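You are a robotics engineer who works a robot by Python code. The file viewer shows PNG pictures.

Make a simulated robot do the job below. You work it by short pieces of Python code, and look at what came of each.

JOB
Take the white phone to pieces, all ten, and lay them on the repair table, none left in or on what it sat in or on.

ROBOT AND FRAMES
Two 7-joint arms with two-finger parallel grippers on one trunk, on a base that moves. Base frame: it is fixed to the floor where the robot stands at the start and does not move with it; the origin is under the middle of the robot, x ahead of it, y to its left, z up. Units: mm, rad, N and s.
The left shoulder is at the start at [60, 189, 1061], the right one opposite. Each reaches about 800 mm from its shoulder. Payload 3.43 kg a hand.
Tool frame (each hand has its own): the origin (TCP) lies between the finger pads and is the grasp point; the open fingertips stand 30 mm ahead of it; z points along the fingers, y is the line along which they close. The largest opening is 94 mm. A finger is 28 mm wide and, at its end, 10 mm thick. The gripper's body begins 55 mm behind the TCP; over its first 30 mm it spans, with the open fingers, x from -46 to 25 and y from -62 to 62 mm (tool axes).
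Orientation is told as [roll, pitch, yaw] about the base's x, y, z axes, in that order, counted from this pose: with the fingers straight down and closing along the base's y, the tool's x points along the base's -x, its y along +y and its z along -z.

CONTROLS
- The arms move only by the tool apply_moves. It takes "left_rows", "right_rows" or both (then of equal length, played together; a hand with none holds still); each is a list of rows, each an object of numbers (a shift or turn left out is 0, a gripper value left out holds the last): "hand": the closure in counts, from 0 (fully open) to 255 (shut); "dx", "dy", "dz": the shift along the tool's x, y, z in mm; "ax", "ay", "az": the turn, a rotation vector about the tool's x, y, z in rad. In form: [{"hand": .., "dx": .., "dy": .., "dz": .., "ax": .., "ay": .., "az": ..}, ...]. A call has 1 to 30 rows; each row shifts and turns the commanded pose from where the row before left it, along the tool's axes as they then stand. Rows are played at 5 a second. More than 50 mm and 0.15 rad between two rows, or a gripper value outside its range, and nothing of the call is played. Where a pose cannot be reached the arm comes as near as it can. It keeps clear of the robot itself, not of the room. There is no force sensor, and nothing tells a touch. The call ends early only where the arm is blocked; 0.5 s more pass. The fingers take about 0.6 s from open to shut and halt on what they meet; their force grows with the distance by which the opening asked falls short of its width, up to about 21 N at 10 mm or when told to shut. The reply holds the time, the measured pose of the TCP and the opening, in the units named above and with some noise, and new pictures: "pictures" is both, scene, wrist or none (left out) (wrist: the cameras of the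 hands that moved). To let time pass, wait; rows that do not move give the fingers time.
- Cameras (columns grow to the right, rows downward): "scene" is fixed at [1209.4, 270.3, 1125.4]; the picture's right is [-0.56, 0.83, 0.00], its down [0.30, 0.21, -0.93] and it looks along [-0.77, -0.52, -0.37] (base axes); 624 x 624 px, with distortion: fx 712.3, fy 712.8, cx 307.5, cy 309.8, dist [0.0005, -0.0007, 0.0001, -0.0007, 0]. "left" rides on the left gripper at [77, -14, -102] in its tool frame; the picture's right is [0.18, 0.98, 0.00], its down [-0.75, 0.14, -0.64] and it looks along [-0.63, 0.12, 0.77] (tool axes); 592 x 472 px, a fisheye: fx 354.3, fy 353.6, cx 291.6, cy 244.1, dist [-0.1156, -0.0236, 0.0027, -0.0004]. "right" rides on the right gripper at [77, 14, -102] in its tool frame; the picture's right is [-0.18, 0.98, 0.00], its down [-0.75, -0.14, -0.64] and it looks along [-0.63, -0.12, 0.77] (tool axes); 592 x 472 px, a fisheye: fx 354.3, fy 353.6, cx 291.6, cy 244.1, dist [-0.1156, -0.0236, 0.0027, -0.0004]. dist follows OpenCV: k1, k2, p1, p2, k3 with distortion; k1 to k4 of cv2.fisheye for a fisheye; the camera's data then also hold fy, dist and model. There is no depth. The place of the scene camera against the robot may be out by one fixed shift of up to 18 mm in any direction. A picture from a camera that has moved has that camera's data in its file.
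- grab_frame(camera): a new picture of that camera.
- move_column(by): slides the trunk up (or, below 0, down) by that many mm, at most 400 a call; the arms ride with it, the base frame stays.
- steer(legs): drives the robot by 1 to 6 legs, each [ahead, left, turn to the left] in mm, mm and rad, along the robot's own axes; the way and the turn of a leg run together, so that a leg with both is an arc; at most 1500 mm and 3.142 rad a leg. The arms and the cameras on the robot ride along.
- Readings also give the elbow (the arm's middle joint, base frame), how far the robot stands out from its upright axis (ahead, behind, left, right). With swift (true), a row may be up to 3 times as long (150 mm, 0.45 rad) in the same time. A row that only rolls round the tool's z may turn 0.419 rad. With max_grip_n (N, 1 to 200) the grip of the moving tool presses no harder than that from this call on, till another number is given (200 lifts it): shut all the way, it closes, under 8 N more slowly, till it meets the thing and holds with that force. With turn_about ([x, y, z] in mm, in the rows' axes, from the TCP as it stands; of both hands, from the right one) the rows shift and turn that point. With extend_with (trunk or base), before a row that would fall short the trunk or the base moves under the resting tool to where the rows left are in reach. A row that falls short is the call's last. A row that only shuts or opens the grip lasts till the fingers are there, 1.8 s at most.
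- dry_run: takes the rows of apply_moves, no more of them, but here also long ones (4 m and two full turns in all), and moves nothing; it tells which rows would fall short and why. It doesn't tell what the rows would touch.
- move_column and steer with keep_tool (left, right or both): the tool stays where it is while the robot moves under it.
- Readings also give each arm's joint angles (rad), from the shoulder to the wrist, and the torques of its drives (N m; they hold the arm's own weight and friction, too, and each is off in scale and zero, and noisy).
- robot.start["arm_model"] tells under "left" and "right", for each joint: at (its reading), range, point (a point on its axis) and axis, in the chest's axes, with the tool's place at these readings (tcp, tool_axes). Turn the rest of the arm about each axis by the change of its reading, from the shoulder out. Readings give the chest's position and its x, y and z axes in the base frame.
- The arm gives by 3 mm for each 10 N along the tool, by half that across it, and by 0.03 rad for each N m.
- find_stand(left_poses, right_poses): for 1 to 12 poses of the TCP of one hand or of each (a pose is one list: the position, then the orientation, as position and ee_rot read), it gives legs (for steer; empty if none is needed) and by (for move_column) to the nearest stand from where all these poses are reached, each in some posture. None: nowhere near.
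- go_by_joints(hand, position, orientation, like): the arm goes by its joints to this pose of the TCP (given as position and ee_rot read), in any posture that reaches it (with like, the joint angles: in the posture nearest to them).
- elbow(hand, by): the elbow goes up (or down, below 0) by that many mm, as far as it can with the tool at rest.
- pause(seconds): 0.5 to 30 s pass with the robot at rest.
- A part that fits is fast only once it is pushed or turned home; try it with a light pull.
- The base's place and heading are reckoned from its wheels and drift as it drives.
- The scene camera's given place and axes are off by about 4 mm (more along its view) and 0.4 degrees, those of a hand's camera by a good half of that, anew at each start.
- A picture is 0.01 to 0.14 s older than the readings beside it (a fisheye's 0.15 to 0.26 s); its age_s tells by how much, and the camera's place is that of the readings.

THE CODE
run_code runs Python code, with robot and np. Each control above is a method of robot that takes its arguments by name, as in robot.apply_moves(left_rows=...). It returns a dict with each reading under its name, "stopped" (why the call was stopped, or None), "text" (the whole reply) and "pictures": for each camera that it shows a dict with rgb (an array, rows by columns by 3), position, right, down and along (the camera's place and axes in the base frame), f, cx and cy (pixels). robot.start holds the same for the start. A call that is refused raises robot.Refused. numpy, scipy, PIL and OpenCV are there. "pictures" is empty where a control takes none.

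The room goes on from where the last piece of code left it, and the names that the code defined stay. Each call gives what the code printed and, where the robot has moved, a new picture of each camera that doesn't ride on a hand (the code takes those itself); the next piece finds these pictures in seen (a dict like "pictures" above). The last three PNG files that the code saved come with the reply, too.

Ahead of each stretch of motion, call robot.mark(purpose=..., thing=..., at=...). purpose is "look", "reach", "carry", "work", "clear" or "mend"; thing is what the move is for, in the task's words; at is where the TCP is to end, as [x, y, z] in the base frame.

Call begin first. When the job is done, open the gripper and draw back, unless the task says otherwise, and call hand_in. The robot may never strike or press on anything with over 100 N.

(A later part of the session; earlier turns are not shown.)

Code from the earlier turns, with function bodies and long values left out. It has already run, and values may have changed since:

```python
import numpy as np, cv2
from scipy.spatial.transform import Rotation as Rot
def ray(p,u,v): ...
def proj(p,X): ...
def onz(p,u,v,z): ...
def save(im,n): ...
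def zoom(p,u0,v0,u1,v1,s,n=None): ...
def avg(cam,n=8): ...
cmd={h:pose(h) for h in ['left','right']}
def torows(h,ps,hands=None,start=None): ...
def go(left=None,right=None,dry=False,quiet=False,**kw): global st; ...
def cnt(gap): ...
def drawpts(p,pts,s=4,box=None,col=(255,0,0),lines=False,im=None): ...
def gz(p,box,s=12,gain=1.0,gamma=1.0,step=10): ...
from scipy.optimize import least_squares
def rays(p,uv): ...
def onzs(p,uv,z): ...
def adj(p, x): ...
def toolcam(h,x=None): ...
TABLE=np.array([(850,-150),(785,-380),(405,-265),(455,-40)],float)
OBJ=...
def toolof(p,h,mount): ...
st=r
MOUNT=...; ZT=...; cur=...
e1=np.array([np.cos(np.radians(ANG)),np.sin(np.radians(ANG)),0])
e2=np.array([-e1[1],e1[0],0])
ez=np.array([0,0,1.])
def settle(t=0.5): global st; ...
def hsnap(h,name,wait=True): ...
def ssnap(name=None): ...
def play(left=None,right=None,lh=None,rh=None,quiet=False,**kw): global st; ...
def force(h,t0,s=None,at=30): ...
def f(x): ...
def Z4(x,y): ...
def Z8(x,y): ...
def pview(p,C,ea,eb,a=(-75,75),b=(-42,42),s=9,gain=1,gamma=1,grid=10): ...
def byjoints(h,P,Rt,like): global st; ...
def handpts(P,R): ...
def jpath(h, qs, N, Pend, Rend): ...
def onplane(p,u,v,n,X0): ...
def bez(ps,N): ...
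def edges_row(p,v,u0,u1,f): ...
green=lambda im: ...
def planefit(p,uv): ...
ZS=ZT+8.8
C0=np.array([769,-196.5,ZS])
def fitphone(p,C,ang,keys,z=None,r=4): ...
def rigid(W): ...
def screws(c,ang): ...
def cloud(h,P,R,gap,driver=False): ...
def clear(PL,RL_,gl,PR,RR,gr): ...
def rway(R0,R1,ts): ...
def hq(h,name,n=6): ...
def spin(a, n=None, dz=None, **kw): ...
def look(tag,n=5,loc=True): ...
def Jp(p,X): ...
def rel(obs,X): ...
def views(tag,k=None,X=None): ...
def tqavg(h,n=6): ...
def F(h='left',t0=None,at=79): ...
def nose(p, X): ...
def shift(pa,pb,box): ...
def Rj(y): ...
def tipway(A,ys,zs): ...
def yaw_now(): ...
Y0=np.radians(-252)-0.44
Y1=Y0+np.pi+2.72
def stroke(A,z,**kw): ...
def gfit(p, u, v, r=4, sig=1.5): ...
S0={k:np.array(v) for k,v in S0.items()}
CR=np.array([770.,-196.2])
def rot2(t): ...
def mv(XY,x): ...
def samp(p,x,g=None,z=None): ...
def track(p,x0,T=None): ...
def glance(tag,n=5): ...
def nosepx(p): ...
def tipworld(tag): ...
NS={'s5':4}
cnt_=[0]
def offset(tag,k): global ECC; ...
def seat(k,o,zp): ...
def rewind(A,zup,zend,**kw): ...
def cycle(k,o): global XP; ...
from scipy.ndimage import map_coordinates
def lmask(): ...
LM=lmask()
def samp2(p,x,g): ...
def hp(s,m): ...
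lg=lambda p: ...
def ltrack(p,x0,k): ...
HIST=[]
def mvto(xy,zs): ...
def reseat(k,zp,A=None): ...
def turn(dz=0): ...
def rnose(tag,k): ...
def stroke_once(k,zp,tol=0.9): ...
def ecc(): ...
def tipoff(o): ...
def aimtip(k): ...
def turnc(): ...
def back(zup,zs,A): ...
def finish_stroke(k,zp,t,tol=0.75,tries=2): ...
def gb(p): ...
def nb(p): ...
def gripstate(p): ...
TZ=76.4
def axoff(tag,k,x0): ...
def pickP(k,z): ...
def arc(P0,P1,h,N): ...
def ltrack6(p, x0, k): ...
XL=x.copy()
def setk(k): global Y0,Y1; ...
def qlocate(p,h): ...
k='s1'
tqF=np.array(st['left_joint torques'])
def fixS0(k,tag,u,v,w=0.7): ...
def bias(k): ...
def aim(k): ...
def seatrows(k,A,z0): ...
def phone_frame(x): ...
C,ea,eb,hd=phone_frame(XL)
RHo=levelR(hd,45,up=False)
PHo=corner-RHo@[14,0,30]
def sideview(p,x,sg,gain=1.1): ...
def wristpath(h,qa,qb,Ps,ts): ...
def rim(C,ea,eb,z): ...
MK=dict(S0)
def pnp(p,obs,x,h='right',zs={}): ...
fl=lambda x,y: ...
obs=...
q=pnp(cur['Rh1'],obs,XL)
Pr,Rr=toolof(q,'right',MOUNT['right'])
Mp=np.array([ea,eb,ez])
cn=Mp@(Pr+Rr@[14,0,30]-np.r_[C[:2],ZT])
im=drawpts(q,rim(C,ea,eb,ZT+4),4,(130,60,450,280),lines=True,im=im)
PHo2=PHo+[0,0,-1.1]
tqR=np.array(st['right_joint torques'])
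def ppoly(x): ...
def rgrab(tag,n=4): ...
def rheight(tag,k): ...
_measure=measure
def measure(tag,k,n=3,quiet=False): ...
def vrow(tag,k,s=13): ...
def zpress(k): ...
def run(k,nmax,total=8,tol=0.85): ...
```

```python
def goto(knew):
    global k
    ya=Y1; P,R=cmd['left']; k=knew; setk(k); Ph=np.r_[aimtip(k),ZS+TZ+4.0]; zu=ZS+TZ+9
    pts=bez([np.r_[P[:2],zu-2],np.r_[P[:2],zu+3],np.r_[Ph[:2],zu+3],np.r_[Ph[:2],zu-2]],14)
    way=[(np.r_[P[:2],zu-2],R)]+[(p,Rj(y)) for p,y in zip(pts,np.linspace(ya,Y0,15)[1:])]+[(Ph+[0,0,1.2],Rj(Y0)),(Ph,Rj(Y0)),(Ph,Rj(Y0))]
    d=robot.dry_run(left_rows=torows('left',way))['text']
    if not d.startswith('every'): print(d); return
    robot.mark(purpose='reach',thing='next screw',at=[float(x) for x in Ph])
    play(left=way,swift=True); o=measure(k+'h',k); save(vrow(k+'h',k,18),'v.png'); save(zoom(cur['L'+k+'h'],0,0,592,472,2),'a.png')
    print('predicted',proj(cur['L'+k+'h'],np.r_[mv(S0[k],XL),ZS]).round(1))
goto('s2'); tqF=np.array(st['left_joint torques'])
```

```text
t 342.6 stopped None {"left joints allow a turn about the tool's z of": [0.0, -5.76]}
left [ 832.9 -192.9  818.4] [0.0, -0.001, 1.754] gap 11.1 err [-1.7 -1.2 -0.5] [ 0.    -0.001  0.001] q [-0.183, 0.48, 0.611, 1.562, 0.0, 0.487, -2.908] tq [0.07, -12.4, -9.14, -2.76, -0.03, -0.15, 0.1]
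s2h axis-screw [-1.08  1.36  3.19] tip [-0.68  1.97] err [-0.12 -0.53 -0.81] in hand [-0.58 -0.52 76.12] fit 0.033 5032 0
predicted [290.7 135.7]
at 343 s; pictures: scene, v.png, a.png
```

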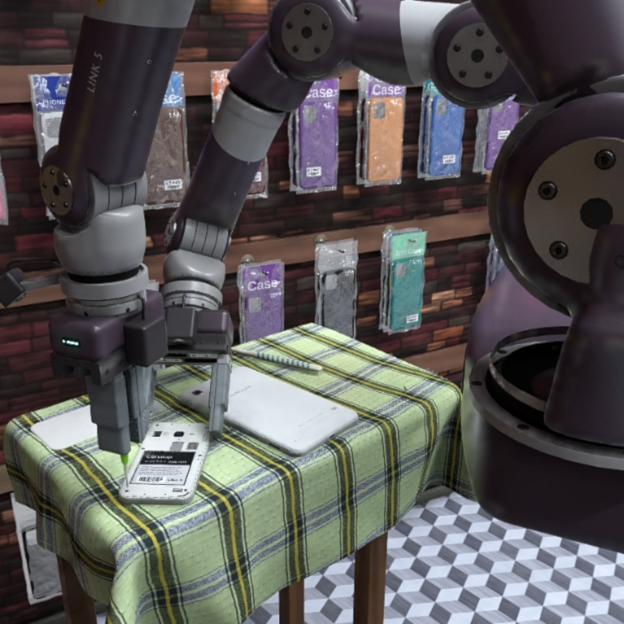

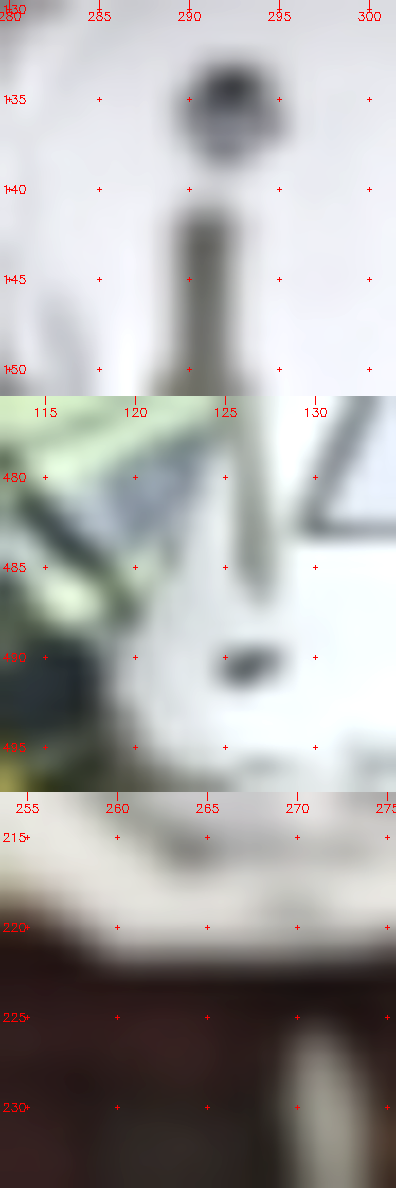

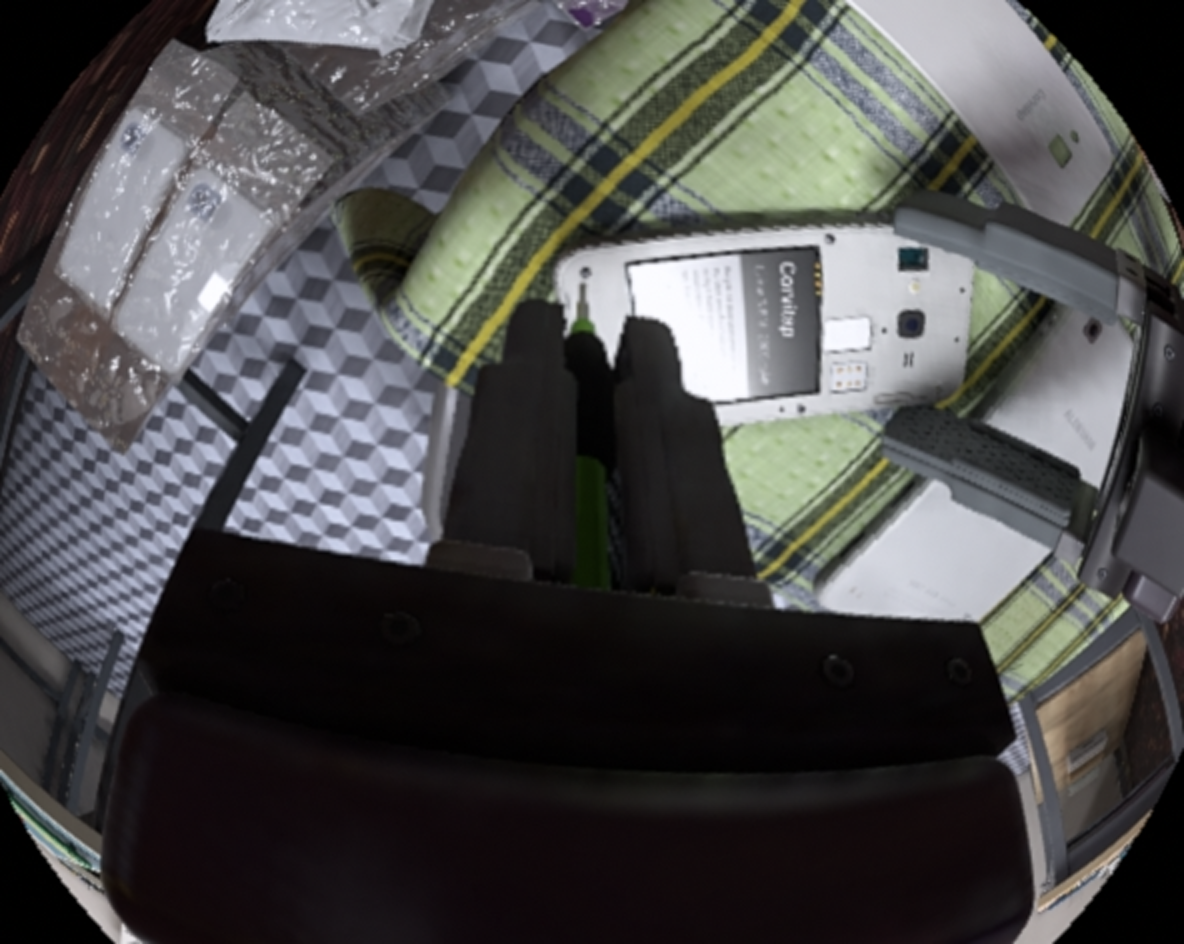

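```python
from matplotlib.path import Path
```

```text
Traceback (most recent call last):
  File "code149", line 1, in <module>
    from matplotlib.path import Path
ModuleNotFoundError: No module named 'matplotlib'
at 343 s; pictures: none, as the robot has not moved
```

```python
print(TABLE)
def inpoly(poly,XY,margin=0):
    c=np.array(poly,np.float32).reshape(-1,1,2); return np.array([cv2.pointPolygonTest(c,(float(x),float(y)),True) for x,y in XY])>margin
def dog(p):
    g=lg(p); m=LM; b=lambda k:cv2.GaussianBlur(g*m,(0,0),k)/(cv2.GaussianBlur(m,(0,0),k)+1e-3); return (b(1.0)-b(4.0))*m
LME=cv2.erode(LM,np.ones((7,7)))
def rightmask(p):
    m=np.zeros((472,592),np.uint8); P,R=cmd['right']; g=st['right_finger_gap']/2
    parts=[[[x,s*(g+t),z] for x in(-16,16) for t in(-3,19) for z in np.linspace(32,-58,8)] for s in(-1,1)]+[[[x,y,z] for x in np.linspace(-48,28,4) for y in np.linspace(-65,65,6) for z in(-53,-90,-140)]]
    for pt in parts:
        X=np.array(pt)@R.T+P; ok=(X-p['position'])@p['along']>5
        if ok.sum()>2: cv2.fillConvexPoly(m,cv2.convexHull(np.clip(proj(p,X[ok]),-2000,3000).astype(np.int32)),1)
    return cv2.dilate(m,np.ones((7,7)))
def makeref(p,x,Xs):
    vv,uu=np.mgrid[6:466:2,6:586:2]; ok=(LME[vv,uu]>0)&(rightmask(p)[vv,uu]==0); uv=np.c_[uu[ok],vv[ok]].astype(float)
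    uv=uv[rays(p,uv)[:,2]<-0.5]; Xp=onzs(p,uv,ZS); Xc=onzs(p,uv,ZT); C,ea,eb,hd=phone_frame(x)
    a,b=(Xp-C)@ea,(Xp-C)@eb; onp=(abs(a)<63)&(abs(b)<30.5)&(np.hypot(*(Xp-Xs)[:,:2].T)>4)&~((a>14)&(a<47)&(b>-27)&(b<24))&~((a>-30)&(a<-9)&(b>-5)&(b<27))
    ac,bc=(Xc-C)@ea,(Xc-C)@eb; onc=~((abs(a)<71)&(abs(b)<37))&~((abs(ac)<72)&(abs(bc)<39))&(np.hypot(*(Xc-Xs)[:,:2].T)<110)
    idx=np.where(onc)[0]; keep=inpoly(TABLE,Xc[idx,:2],2)&~inpoly(OBJ['tablet'],Xc[idx,:2],-8)&~inpoly(OBJ['cover'],Xc[idx,:2],-2); onc[idx[~keep]]=False
    X=np.r_[Xp[onp],Xc[onc]]; uv=np.r_[uv[onp],uv[onc]]; D=dog(p)
    return dict(X=X,T=map_coordinates(D,[uv[:,1],uv[:,0]],order=1),Xs=np.array(Xs),n=(int(onp.sum()),int(onc.sum())),uv=uv)
def align(p,ref):
    D=dog(p); D2=cv2.GaussianBlur(D,(0,0),1.6); uv=proj(p,ref['X']); m=(LME*(1-rightmask(p))).astype(np.float32)
    ok=map_coordinates(cv2.erode(m,np.ones((7,7))),[uv[:,1],uv[:,0]],order=0,cval=0)>0; X=ref['X'][ok]; T=ref['T'][ok]; sc=np.array([1,1,1,.004,.004,.004]); y=np.zeros(6)
    for G,pw in((D2,0.25),(D,0.05)):
        def f(y):
            uv=proj(adj(p,y*sc),X); return np.r_[map_coordinates(G,[uv[:,1],uv[:,0]],order=1,mode='nearest')-T,pw*y]
        s=least_squares(f,y,jac=lambda y:np.array([(f(y+d)-f(y-d))/0.3 for d in np.eye(6)*0.15]).T,loss='soft_l1',f_scale=0.03,max_nfev=20); y=s.x
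    r=s.fun[:-6]; return adj(p,y*sc),float(1-np.var(r)/np.var(T)),int(ok.sum())
# test on the second screw's pictures
x1=[h for h in HIST if h[0]=='h2'][-1][4]; ref1=makeref(cur['Lh2'],x1,np.r_[mv(S0['s1'],x1),ZS]); print(ref1['n'])
for h in HIST[-5:-1]:
    q,r,n=align(cur['L'+h[0]],ref1); Pl,Rl=toolof(q,'left',MOUNT['left']); print(h[0],(Pl+Rl@[0,0,TZ]-ref1['Xs']).round(2),h[3].round(2),round(r,2),n)
ssnap('Sk'); hq('scene','Sk',5); xs,r=track(cur['Sk'],x1); xs,r=track(cur['Sk'],xs); print('scene pose',xs,r,x1,mv(S0['s2'],xs),mv(S0['s2'],x1))
```

```text
[[ 850. -150.]
 [ 785. -380.]
 [ 405. -265.]
 [ 455.  -40.]]
(3314, 2073)
c14s [-0.61 -0.52  0.47] [-0.62 -0.51  0.43] 1.0 5066
c14e [-0.92 -0.78  0.28] [-0.98 -0.69  0.5 ] 0.89 4469
c15s [ 0.4  -0.52  1.78] [ 0.36 -0.52  1.63] 0.98 5078
c15e [-0.52 -0.42  0.34] [-0.46 -0.44  0.74] 0.91 4458
scene pose [-0.03646012 -2.69716508  0.21210428] 0.020644664764404297 [ 1.09657509 -1.02063999  0.21534579] [ 833.08474347 -192.51604789] [ 834.19676263 -190.63494849]
at 343 s; pictures: none, as the robot has not moved
```

```python
XL=xs.copy(); XP=xs.copy(); LREFS={}
def setref(k,tag,u,v,height):
    p=dict(cur['L'+tag]); Pl,Rl=toolof(p,'left',MOUNT['left']); p['position']=p['position']+[0,0,ZS+height-(Pl+Rl@[0,0,TZ])[2]]
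    Xs=np.r_[mv(S0[k],XL),ZS]; p['position']=p['position']+(Xs-onz(p,u,v,ZS)); cur['L'+tag]=p; LREFS[k]=makeref(p,XL,Xs); print(LREFS[k]['n'])
    Pl,Rl=toolof(p,'left',MOUNT['left']); o=Pl+Rl@[0,0,TZ]-Xs; t=gripstate(p); err=Pl-cmd['left'][0]
    HIST.append((tag,k,cmd['left'][0].copy(),o,XL.copy(),t[:2],err,0.02)); print('axis-screw',o.round(2),'tip',tipoff(o).round(2),'err',err.round(2))
def measure(tag,k,n=3,quiet=False):
    hsnap('left','L'+tag,False); p=hq('left','L'+tag,n); ssnap('S'+tag); rgrab(tag)
    q,r,npx=align(p,LREFS[k]); cur['L'+tag]=q; Pl,Rl=toolof(q,'left',MOUNT['left']); o=Pl+Rl@[0,0,TZ]-LREFS[k]['Xs']; t=gripstate(q); err=o+LREFS[k]['Xs']+[0,0,TZ]-cmd['left'][0]
    HIST.append((tag,k,cmd['left'][0].copy(),o.copy(),XL.copy(),t[:2].copy(),err,(1-r)*0.1))
    if not quiet: print(tag,'axis-screw',o.round(2),'tip',tipoff(o).round(2),'err',err.round(2),'in hand',t.round(2),'match',round(r,2),npx)
    return o
def bias(k):
    e=[h[6][:2] for h in HIST if h[1]==k and len(h)>6 and h[7]<0.04 and not h[0].endswith('e')]
    return -(np.sum(e,0)+1.5*np.array([-0.9,0.2]))/(len(e)+1.5)
HIST.pop(); setref('s2','s2h',292.2,135.9,4.8)
robot.mark(purpose='work',thing='third screw',at=[float(x) for x in np.r_[aimtip(k),zpress(k)]])
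play(left=seatrows(k,aimtip(k),cmd['left'][0][2]),quiet=True)
run(k,2)
```

```text
(1847, 2232)
axis-screw [-0.01  0.92  4.8 ] tip [0.4  1.54] err [-1.55  0.22  0.8 ]
   off by [-0.72 -0.5 ] - reseat
s2 stroke 0 SLIPPED seat [-0.62  0.67] end [1.64 0.62] F -2.6 -0.4 z -0.3 -3.67 h (-0.19, -1.59) in hand [-0.7  -0.65] phone [-0.04 -2.7   0.21] fit 0.018 t 348.4
   off by [ 0.96 -0.18] - reseat
   off by [-0.97  0.03] - reseat
s2 stroke 1  seat [ 0.27 -0.05] end [-0.31  1.13] F -1.8 0.6 z -1.09 -1.74 h (-0.93, -0.2) in hand [-0.65 -0.63] phone [-0.04 -2.7   0.21] fit 0.017 t 358.4
at 362 s; pictures: scene, v.png
```

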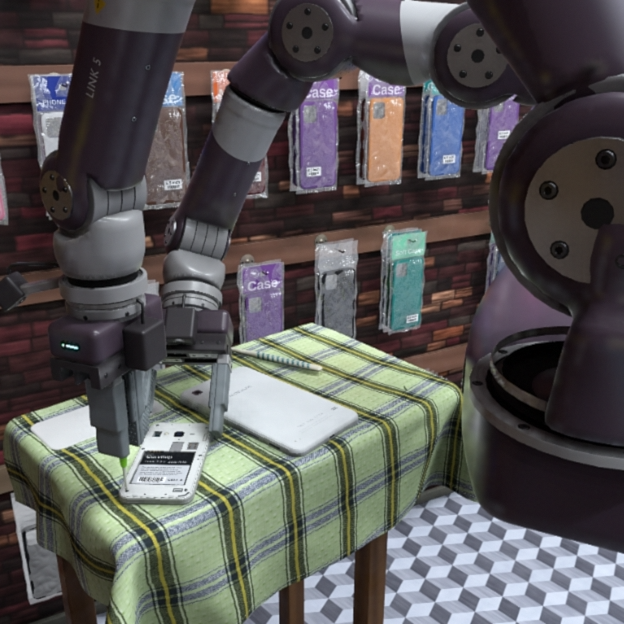

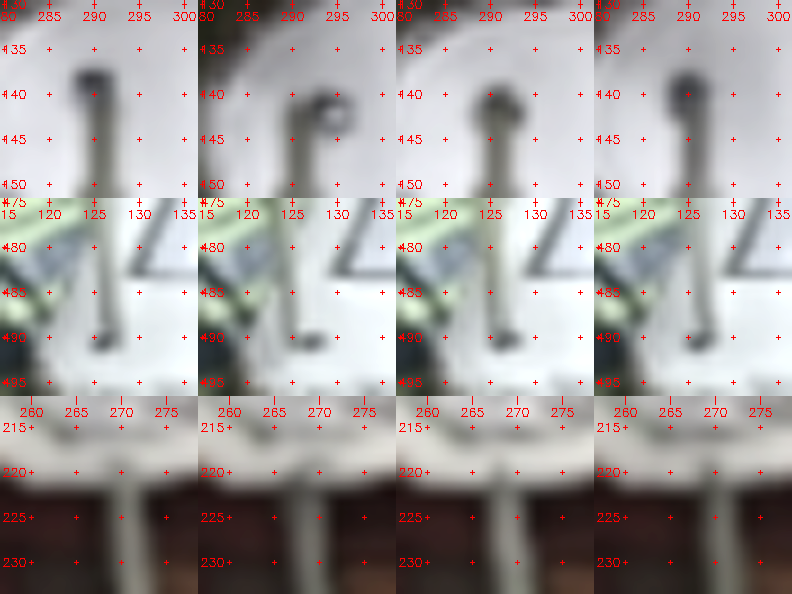

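```python
DZ={'s1':0,'s2':-1.3,'s3':-0.3,'s4':-0.5,'s6':-0.4}
def zpress(k): return ZS+TZ-1.7+0.2*min(NS[k],7)+DZ[k]
def run(k,nmax,total=8,tol=0.9):
    ims=[]
    for i in range(nmax):
        cnt_[0]+=1; t='c%d'%cnt_[0]
        o=measure(t+'s',k,quiet=True); d=tipoff(o)
        for j in range(2):
            if np.hypot(*d)<=tol+0.15*j: break
            print('   off by',d.round(2),'- reseat')
            P,R=cmd['left']; zp=zpress(k); A=0.8*aimtip(k)+0.2*(P[:2]-d)
            play(left=[(np.r_[P[:2],zp+4.4],R),(np.r_[A,zp+4.4],R)]+[(np.r_[A,z],R) for z in(zp+2,zp,zp)],quiet=True)
            o=measure(t+'s',k,quiet=True); d=tipoff(o)
        ims.append(vrow(t+'s',k,9)); z0=o[2]
        if np.hypot(*d)>tol+0.3 or HIST[-1][7]>0.05: print('stop: not centred',d,HIST[-1][7]); break
        f0=-force('left',tqF,at=77)[2]
        P,R=cmd['left']; P=np.r_[P[:2],min(P[2],zpress(k))-np.clip((4.0-f0)/3.5,0,0.8)]; e=ecc(); e=e if np.hypot(*e[:2])>0.55 else e*0; T=P+R@e
        play(left=[(T-Rj(y)@e,Rj(y)) for y in np.linspace(Y0,Y1,15)[1:]],quiet=True,swift=True)
        if st['stopped']: print(st['stopped']); break
        f1=-force('left',tqF,at=77)[2]; settle(); f1=0.5*(f1-force('left',tqF,at=77)[2]); o=measure(t+'e',k,quiet=True); ims.append(vrow(t+'e',k,9)); de=tipoff(o)
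        ok=np.hypot(*de)<1.55; NS[k]+=1 if ok else 0
        if ok: DZ[k]-=np.clip(0.15*(5.5-f1),-0.4,0.4)
        try: hh=(rheight(t+'s',k),rheight(t+'e',k))
        except Exception: hh=None
        print(k,'stroke',NS[k],'' if ok else 'SLIPPED','seat',d.round(2),'end',de.round(2),'F',f0,round(f1,1),'z',z0.round(2),o[2].round(2),'h',hh,'in hand',HIST[-1][5].round(2),'match',round(1-10*HIST[-1][7],2),'t',st['clock'])
        P,R=cmd['left']; zu=zpress(k)+6.2
        if NS[k]>=total: break
        way=[(np.r_[P[:2],zu],R)]+[(np.r_[P[:2],zu],Rj(y)) for y in np.linspace(Y1,Y0,15)[1:]]+seatrows(k,aimtip(k),zu)
        play(left=way,quiet=True)
        if st['stopped']: print(st['stopped']); break
    save(np.hstack(ims),'v.png')
def seatrows(k,A,z0):
    zp=zpress(k); return [(np.r_[A,z],Rj(Y0)) for z in((z0+zp+2)/2,zp+2,zp,zp)]
run(k,3)
```

```text
s2 stroke 2  seat [-0.07 -0.67] end [ 0.11 -0.31] F 1.2 7.7 z -0.77 -1.55 h (-0.49, -0.39) in hand [-0.58 -0.52] match 0.82 t 366.0
s2 stroke 3  seat [ 0.15 -0.07] end [-0.76 -0.6 ] F 6.4 5.0 z -0.3 -1.18 h (-0.67, -0.4) in hand [-0.6  -0.52] match 0.82 t 373.7
s2 stroke 4  seat [0.07 0.11] end [0.55 0.14] F 6.7 5.4 z -0.05 -0.41 h (-0.61, -0.13) in hand [-0.58 -0.56] match 0.81 t 381.2
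at 385 s; pictures: scene, v.png
```

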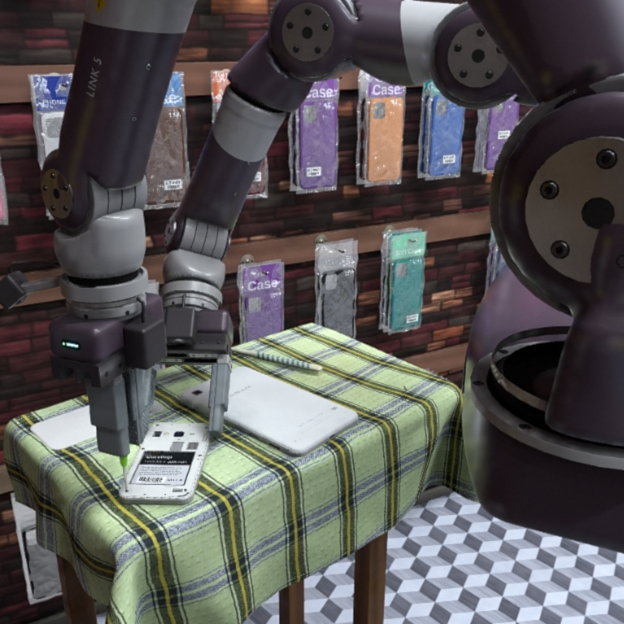

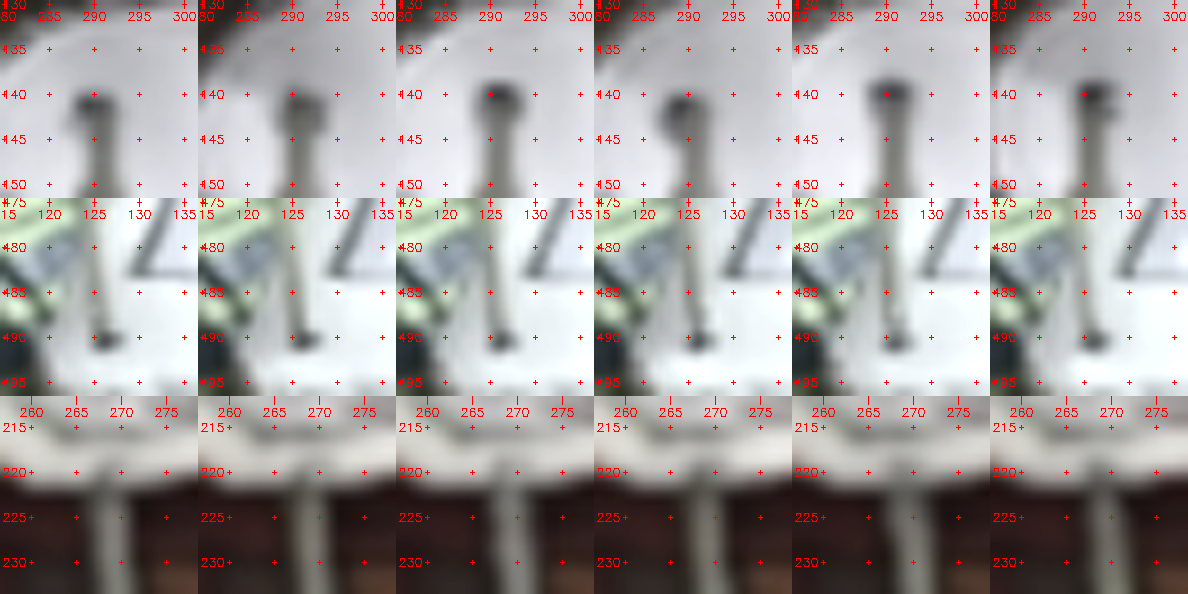

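```python
run(k,5,total=9)
```

```text
off by [-0.39 -0.82] - reseat
s2 stroke 5  seat [0.01 0.32] end [0.19 0.65] F 8.0 4.6 z 0.23 -0.54 h (-0.2, 0.41) in hand [-0.51 -0.63] match 0.82 t 389.9
s2 stroke 6  seat [-0.5  -0.22] end [-0.28  0.17] F 6.0 7.6 z 0.62 0.17 h (0.22, 0.32) in hand [-0.5  -0.51] match 0.81 t 397.7
s2 stroke 7  seat [0.14 0.59] end [0.02 0.07] F 5.5 3.0 z 1.22 0.3 h (0.76, 0.44) in hand [-0.48 -0.5 ] match 0.83 t 405.4
s2 stroke 8  seat [0.04 0.45] end [0.54 0.55] F 2.4 7.2 z 1.16 0.62 h (0.92, 0.28) in hand [-0.51 -0.53] match 0.83 t 413.0
   off by [-0.22 -1.15] - reseat
s2 stroke 9  seat [-0.01  0.81] end [0.21 0.47] F 4.7 4.8 z 1.06 0.37 h (1.0, 0.5) in hand [-0.53 -0.57] match 0.82 t 421.6
at 422 s; pictures: scene, v.png
```

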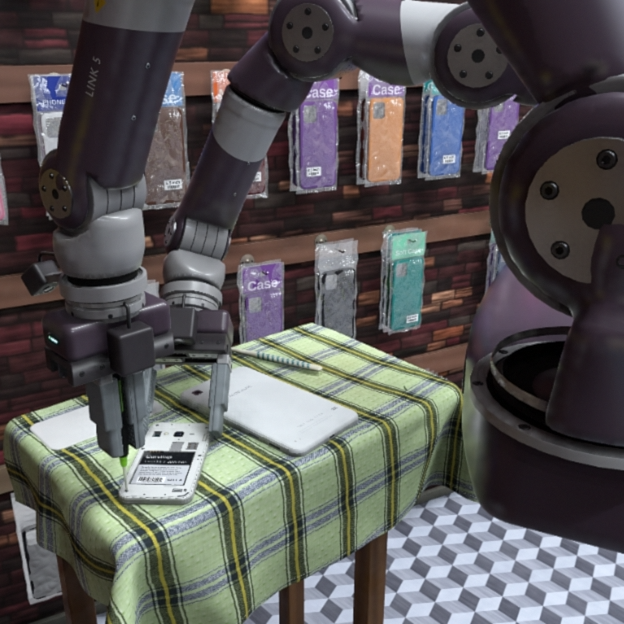

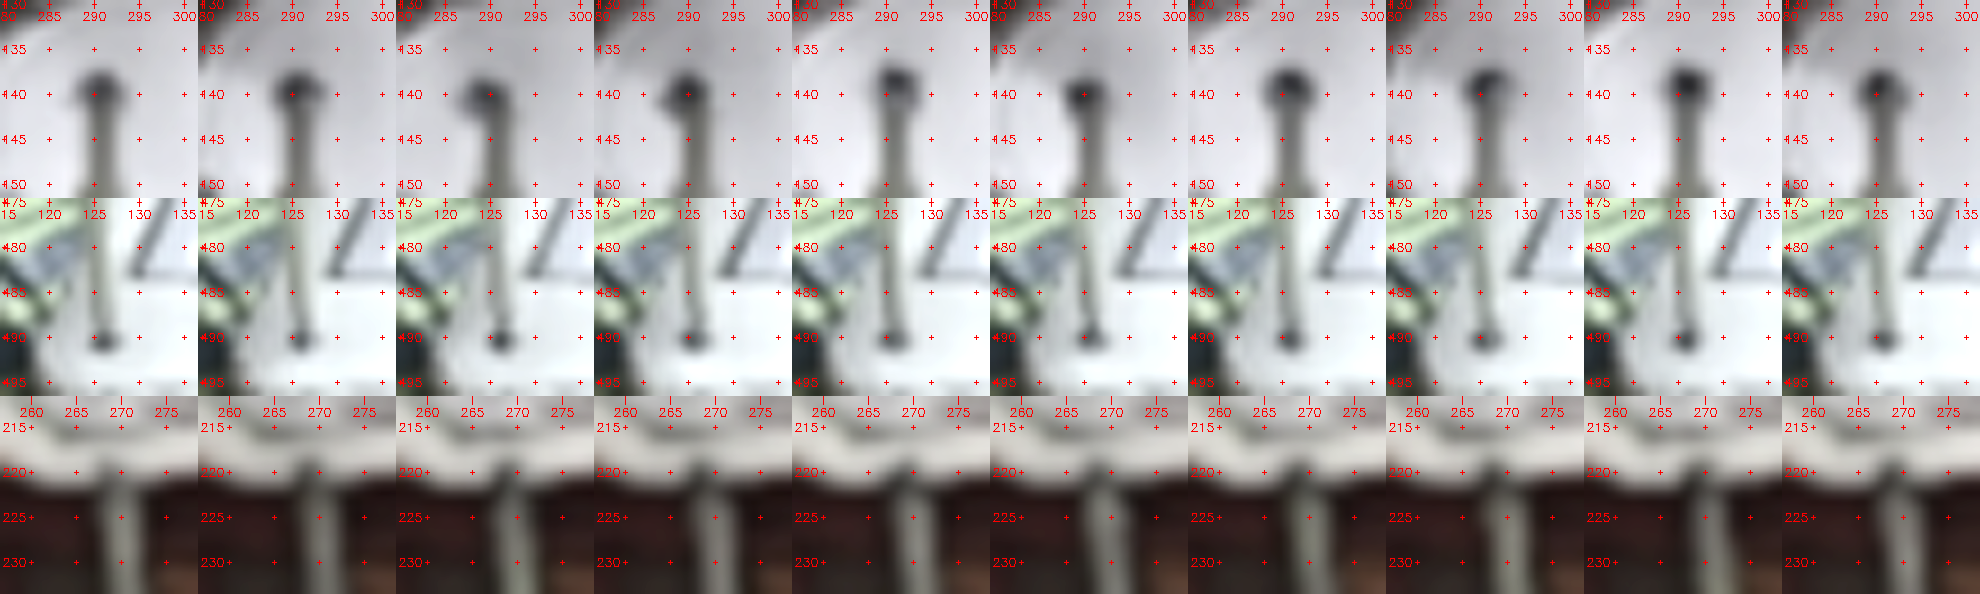

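```python
def goto(knew):
    global k,tqF
    ya=Y1; P,R=cmd['left']; k=knew; setk(k); Ph=np.r_[aimtip(k),ZS+TZ+4.0]; zu=ZS+TZ+9
    pts=bez([np.r_[P[:2],zu-2],np.r_[P[:2],zu+3],np.r_[Ph[:2],zu+3],np.r_[Ph[:2],zu-2]],14)
    way=[(np.r_[P[:2],zu-2],R)]+[(p,Rj(y)) for p,y in zip(pts,np.linspace(ya,Y0,15)[1:])]+[(Ph+[0,0,1.2],Rj(Y0)),(Ph,Rj(Y0)),(Ph,Rj(Y0))]
    d=robot.dry_run(left_rows=torows('left',way))['text']
    print('clearance',min(clear(p,r,11,*cmd['right'],st['right_finger_gap']) for p,r in way).round(1))
    if not d.startswith('every'): print(d); return
    robot.mark(purpose='reach',thing='next screw',at=[float(x) for x in Ph])
    play(left=way,swift=True); t1=np.array(st['left_joint torques']); tag=k+'h'
    hsnap('left','L'+tag); tqF=0.5*(t1+np.array(st['left_joint torques'])); hq('left','L'+tag,5); ssnap('S'+tag); hq('scene','S'+tag,5); rgrab(tag)
    q=qlocate(cur['L'+tag],'left'); Pl,Rl=toolof(q,'left',MOUNT['left']); print('located',q['nloc'],(Pl-cmd['left'][0]).round(2),'tip height',(Pl+Rl@[0,0,TZ])[2]-ZS,'by R',rheight(tag,k))
    save(vrow(tag,k,18),'v.png'); save(zoom(cur['L'+tag],0,0,592,472,2),'a.png')
print('third screw hover by R',rheight('s2h','s2'))
goto('s3')
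```

```text
third screw hover by R 5.5
clearance 26.2
t 425.3 stopped None {"left joints allow a turn about the tool's z of": [0.0, -5.76]}
left [ 750.6 -176.4  819. ] [-0.003, -0.005, 1.536] gap 11.1 err [-1.1 -0.5  0.1] [ 0.003 -0.005 -0.001] q [-0.401, 0.483, 0.599, 1.576, -0.003, 0.485, -2.902] tq [0.29, -12.23, -8.71, -2.83, 0.03, -0.13, 0.13]
located 201 [-1.45 -0.61  0.21] tip height 4.207597715459542 by R 3.89
at 426 s; pictures: scene, v.png, a.png
```

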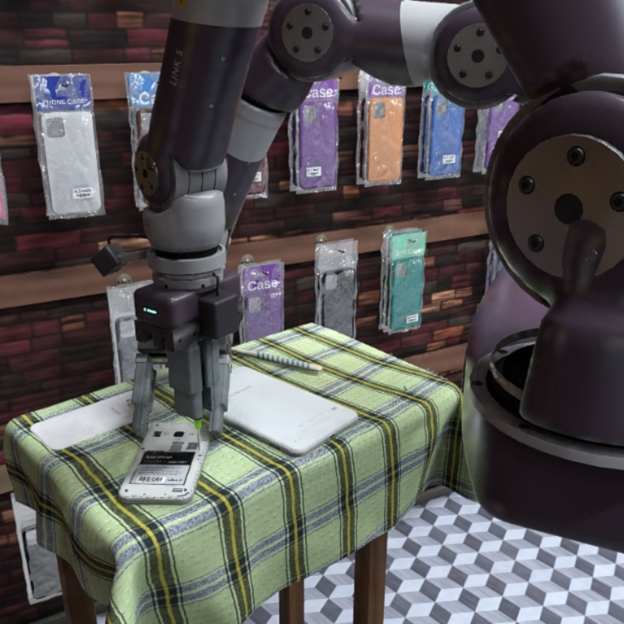

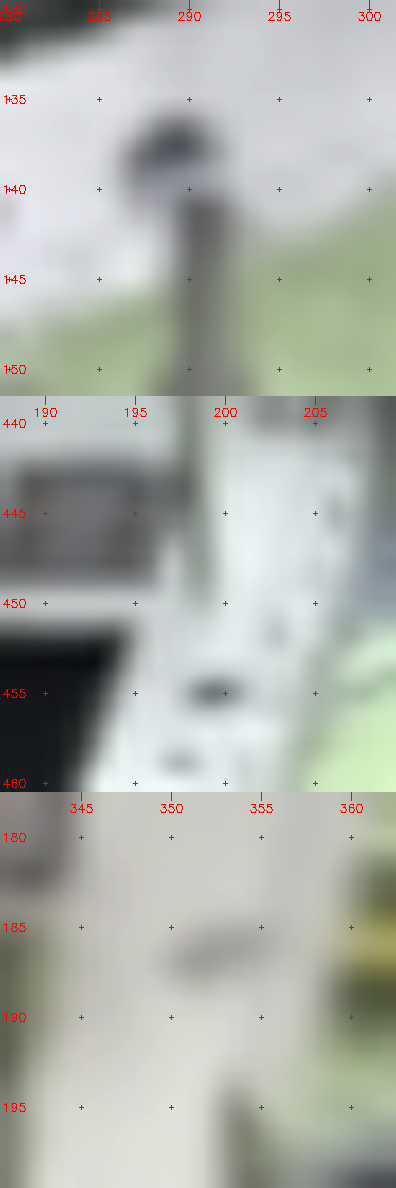

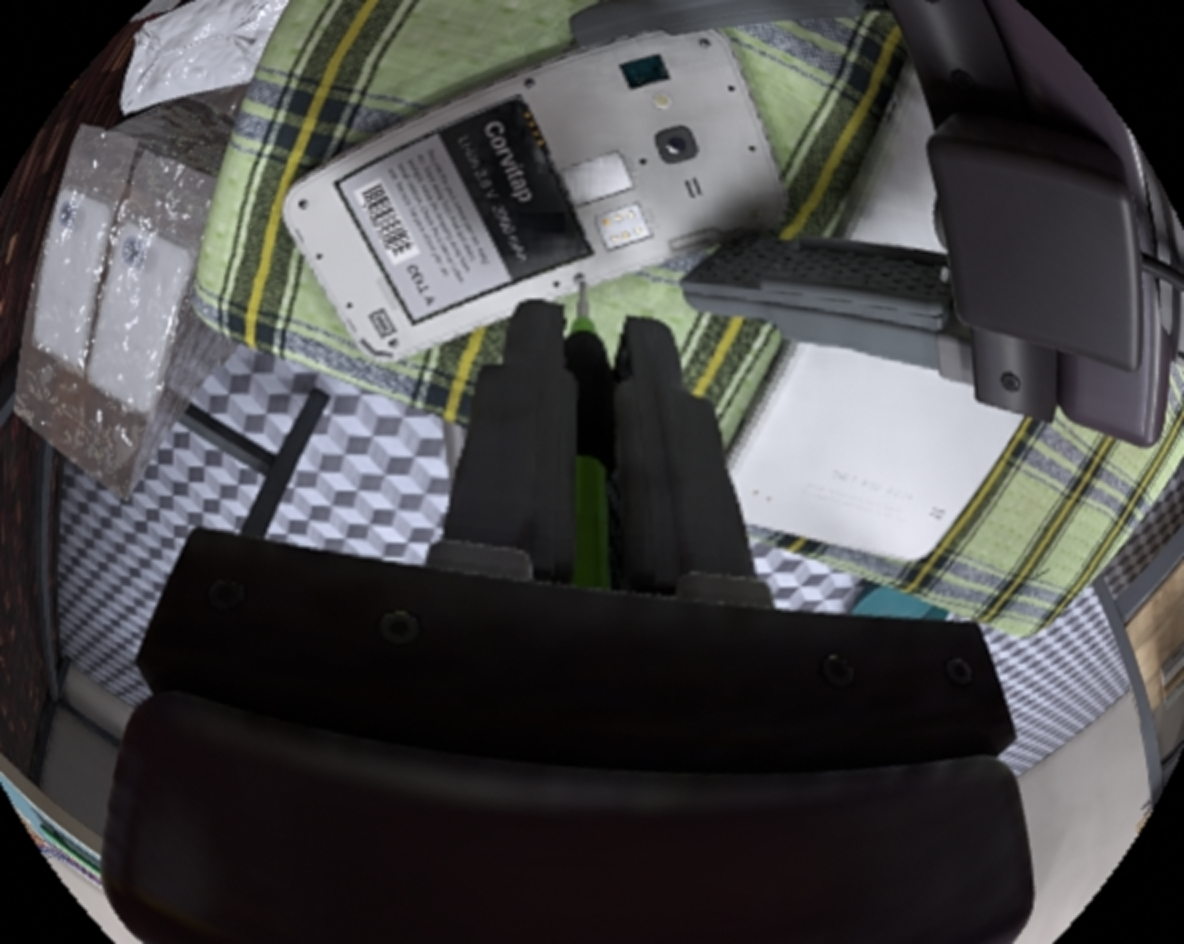

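```python
setref('s3','s3h',289.1,138.7,4.1)
def checkturn(k):
    A=aimtip(k); way=seatrows(k,A,cmd['left'][0][2])+[(np.r_[A,zpress(k)],Rj(y)) for y in np.linspace(Y0,Y1,15)[1:]]
    d=robot.dry_run(left_rows=torows('left',way))['text']; print(d,'clearance',min(clear(p,r,11,*cmd['right'],st['right_finger_gap']) for p,r in way).round(1)); return d.startswith('every')
assert checkturn(k)
robot.mark(purpose='work',thing='fourth screw',at=[float(x) for x in np.r_[aimtip(k),zpress(k)]])
play(left=seatrows(k,aimtip(k),cmd['left'][0][2]),quiet=True)
run(k,3,total=7)
```

```text
(3542, 1266)
axis-screw [-1.3  -0.82  4.1 ] tip [-0.98 -0.41] err [-1.78 -0.28  0.1 ]
every row is in reach clearance 16.6
s3 stroke 1  seat [-0.66 -0.3 ] end [-0.27  0.62] F 2.6 3.7 z 0.49 -0.35 h (0.77, -0.26) in hand [-0.47 -0.18] match 0.87 t 430.5
s3 stroke 2  seat [0.67 0.58] end [1.11 0.33] F 1.4 8.0 z -0.03 -0.12 h (0.16, 0.31) in hand [-0.46 -0.17] match 0.88 t 438.1
s3 stroke 3  seat [0.4  0.29] end [0.08 1.52] F 0.9 7.4 z 1.49 0.08 h (1.09, 0.42) in hand [-0.42 -0.19] match 0.88 t 445.8
at 450 s; pictures: scene, v.png
```

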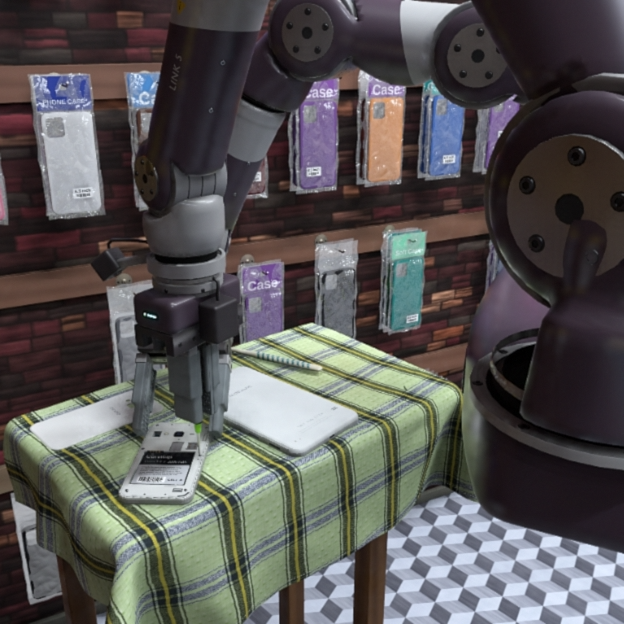

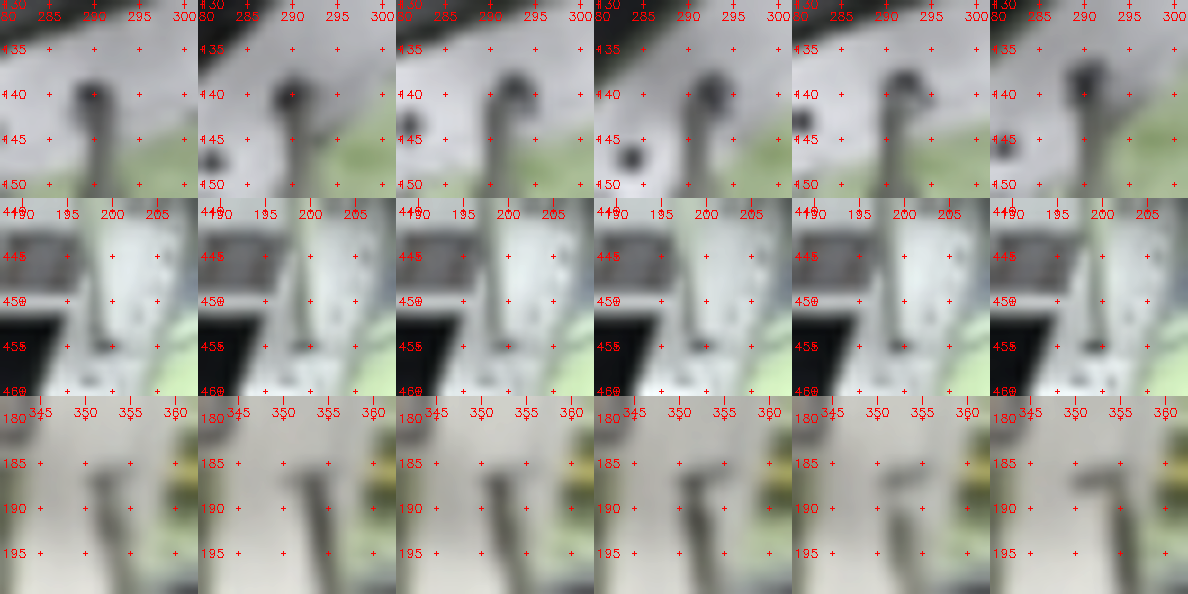

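```python
def gripstate(p):
    A_=np.array([[1.73,52],[0.97,-44]]); s,ph=np.linalg.solve(A_,[gb(p)-225.54,nb(p)-163.9])
    g=p['rgb'][143:148,285:297].astype(float)[...,1].mean(0); w=np.clip(np.minimum(np.linspace(g[:2].mean(),g[-2:].mean(),12),220)-g-8,0,None)
    u=285+(w*np.arange(12)).sum()/w.sum() if w.sum()>40 else 290.7
    ey=onplane(toolcam('left',MOUNT['left']),0.5*(np.clip(u,289.5,292.6)+290.7),140.8,ez,np.array([0,0,76.4]))[1]
    return np.array([-0.85+60*ph,ey,77.4-s])
print([gripstate(cur['L'+h[0]]).round(2).tolist() for h in HIST[-8:]])
DZ['s3']-=0.4
run(k,4,total=8)
```

```text
[[-0.53, -0.44, 76.17], [-0.47, -0.45, 76.28], [-0.47, -0.48, 76.23], [-0.47, -0.36, 76.26], [-0.47, -0.37, 76.25], [-0.46, -0.43, 76.22], [-0.53, -0.41, 76.24], [-0.42, -0.33, 76.24]]
s3 stroke 4  seat [ 0.26 -0.04] end [ 0.87 -0.59] F 1.7 4.2 z 0.41 0.39 h (0.28, 0.71) in hand [-0.54 -0.34] match 0.89 t 453.6
s3 stroke 4 SLIPPED seat [ 0.07 -0.2 ] end [1.65 1.75] F 1.1 5.6 z 0.72 -0.17 h (0.41, 0.18) in hand [-0.78 -0.42] match 0.87 t 461.2
s3 stroke 4 SLIPPED seat [-0.26  0.25] end [1.94 0.77] F 3.4 1.9 z 1.08 -0.02 h (1.49, 0.05) in hand [-0.91 -0.41] match 0.87 t 468.8
s3 stroke 5  seat [0.7  0.12] end [-0.6   0.43] F 4.6 6.6 z 0.96 1.15 h (1.16, 1.12) in hand [-0.82 -0.43] match 0.88 t 476.3
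at 480 s; pictures: scene, v.png
```

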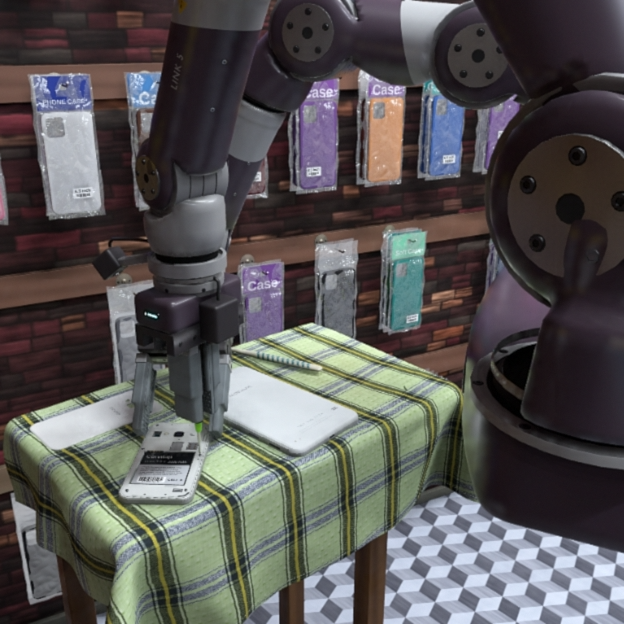

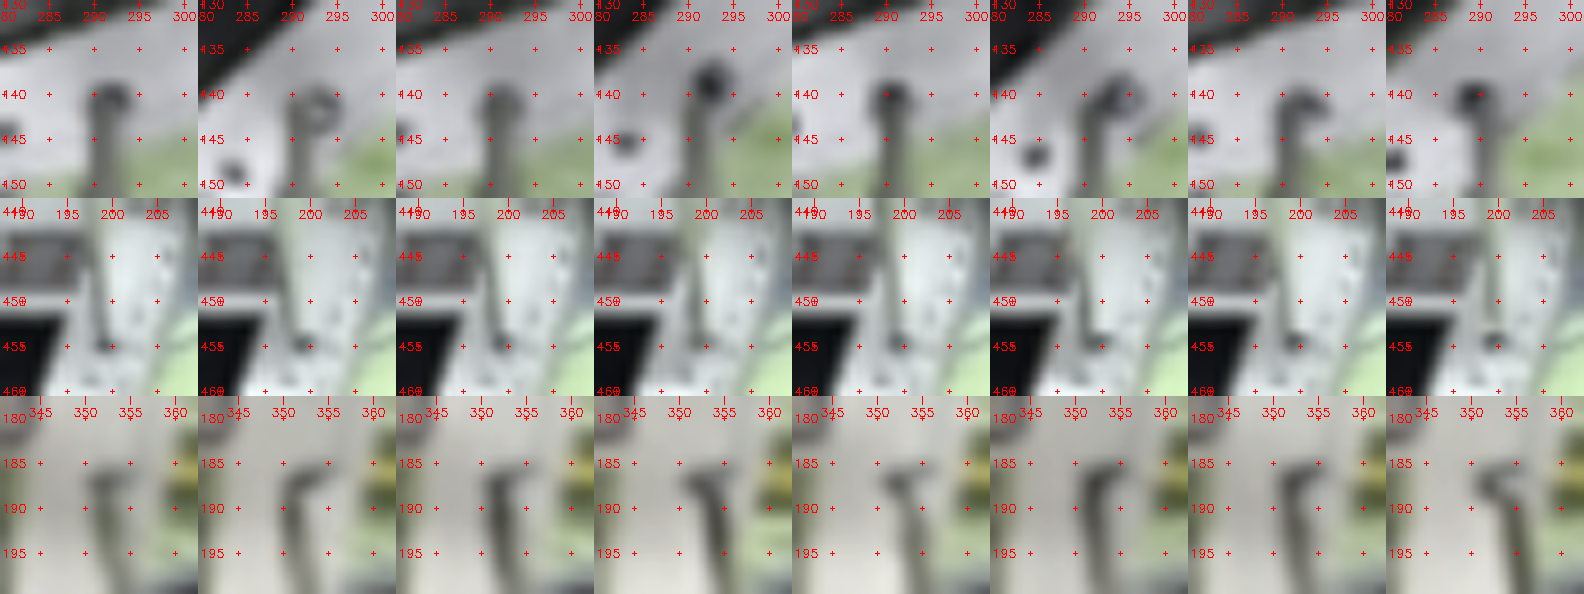

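```python
def run(k,nmax,total=8,tol=0.9):
    ims=[]
    for i in range(nmax):
        cnt_[0]+=1; t='c%d'%cnt_[0]
        o=measure(t+'s',k,quiet=True); d=tipoff(o)
        for j in range(2):
            if np.hypot(*d)<=tol+0.15*j: break
            print('   off by',d.round(2),'- reseat')
            P,R=cmd['left']; zp=zpress(k); A=0.8*aimtip(k)+0.2*(P[:2]-d)
            play(left=[(np.r_[P[:2],zp+5],R),(np.r_[A,zp+5],R)]+[(np.r_[A,z],R) for z in(zp+2.4,zp,zp)],quiet=True)
            o=measure(t+'s',k,quiet=True); d=tipoff(o)
        ims.append(vrow(t+'s',k,9)); z0=o[2]
        if np.hypot(*d)>tol+0.3 or HIST[-1][7]>0.05: print('stop: not centred',d,HIST[-1][7]); break
        f0=-force('left',tqF,at=77)[2]; ex=np.clip((6-f0)/2.6,0,1.6)
        P,R=cmd['left']; P=np.r_[P[:2],min(P[2],zpress(k))-(ex if ex>0.5 else 0)]; e=ecc(); T=P+R@e
        play(left=([(P,R)] if ex>0.5 else [])+[(T-Rj(y)@e,Rj(y)) for y in np.linspace(Y0,Y1,15)[1:]],quiet=True,swift=True)
        if st['stopped']: print(st['stopped']); break
        f1=-force('left',tqF,at=77)[2]; settle(); f1=0.5*(f1-force('left',tqF,at=77)[2]); o=measure(t+'e',k,quiet=True); ims.append(vrow(t+'e',k,9)); de=tipoff(o)
        ok=np.hypot(*de)<1.55; NS[k]+=1 if ok else 0
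        DZ[k]-=np.clip(0.12*(6-f0),-0.4,0.4)
        try: hh=(rheight(t+'s',k),rheight(t+'e',k))
        except Exception: hh=None
        print(k,'stroke',NS[k],'' if ok else 'SLIPPED','seat',d.round(2),'end',de.round(2),'F',f0,round(f1,1),'z',z0.round(2),o[2].round(2),'h',hh,'in hand',HIST[-1][5].round(2),'match',round(1-10*HIST[-1][7],2),'t',st['clock'])
        P,R=cmd['left']; zu=ZS+TZ+4.3+0.2*NS[k]
        if NS[k]>=total: break
        way=[(np.r_[P[:2],zu],R)]+[(np.r_[P[:2],zu],Rj(y)) for y in np.linspace(Y1,Y0,15)[1:]]+seatrows(k,aimtip(k),zu)
        play(left=way,quiet=True)
        if st['stopped']: print(st['stopped']); break
    save(np.hstack(ims),'v.png')
def seatrows(k,A,z0):
    zp=zpress(k); return [(np.r_[A,z],Rj(Y0)) for z in((z0+zp+2.6)/2,zp+2.6,zp,zp)]
print(DZ); run(k,3,total=7)
```

```text
{'s1': 0, 's2': np.float64(-1.0975000000000001), 's3': np.float64(-0.33249999999999996), 's4': -0.5, 's6': -0.4}
s3 stroke 6  seat [-0.52  0.14] end [-0.1   0.34] F 6.7 4.2 z 1.25 1.12 h (1.4, 1.15) in hand [-0.88 -0.38] match 0.88 t 483.9
s3 stroke 7  seat [ 0.4  -0.41] end [0.07 0.31] F 1.7 7.2 z 1.37 1.09 h (1.4, 0.98) in hand [-0.8  -0.36] match 0.88 t 491.9
at 492 s; pictures: scene, v.png
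```

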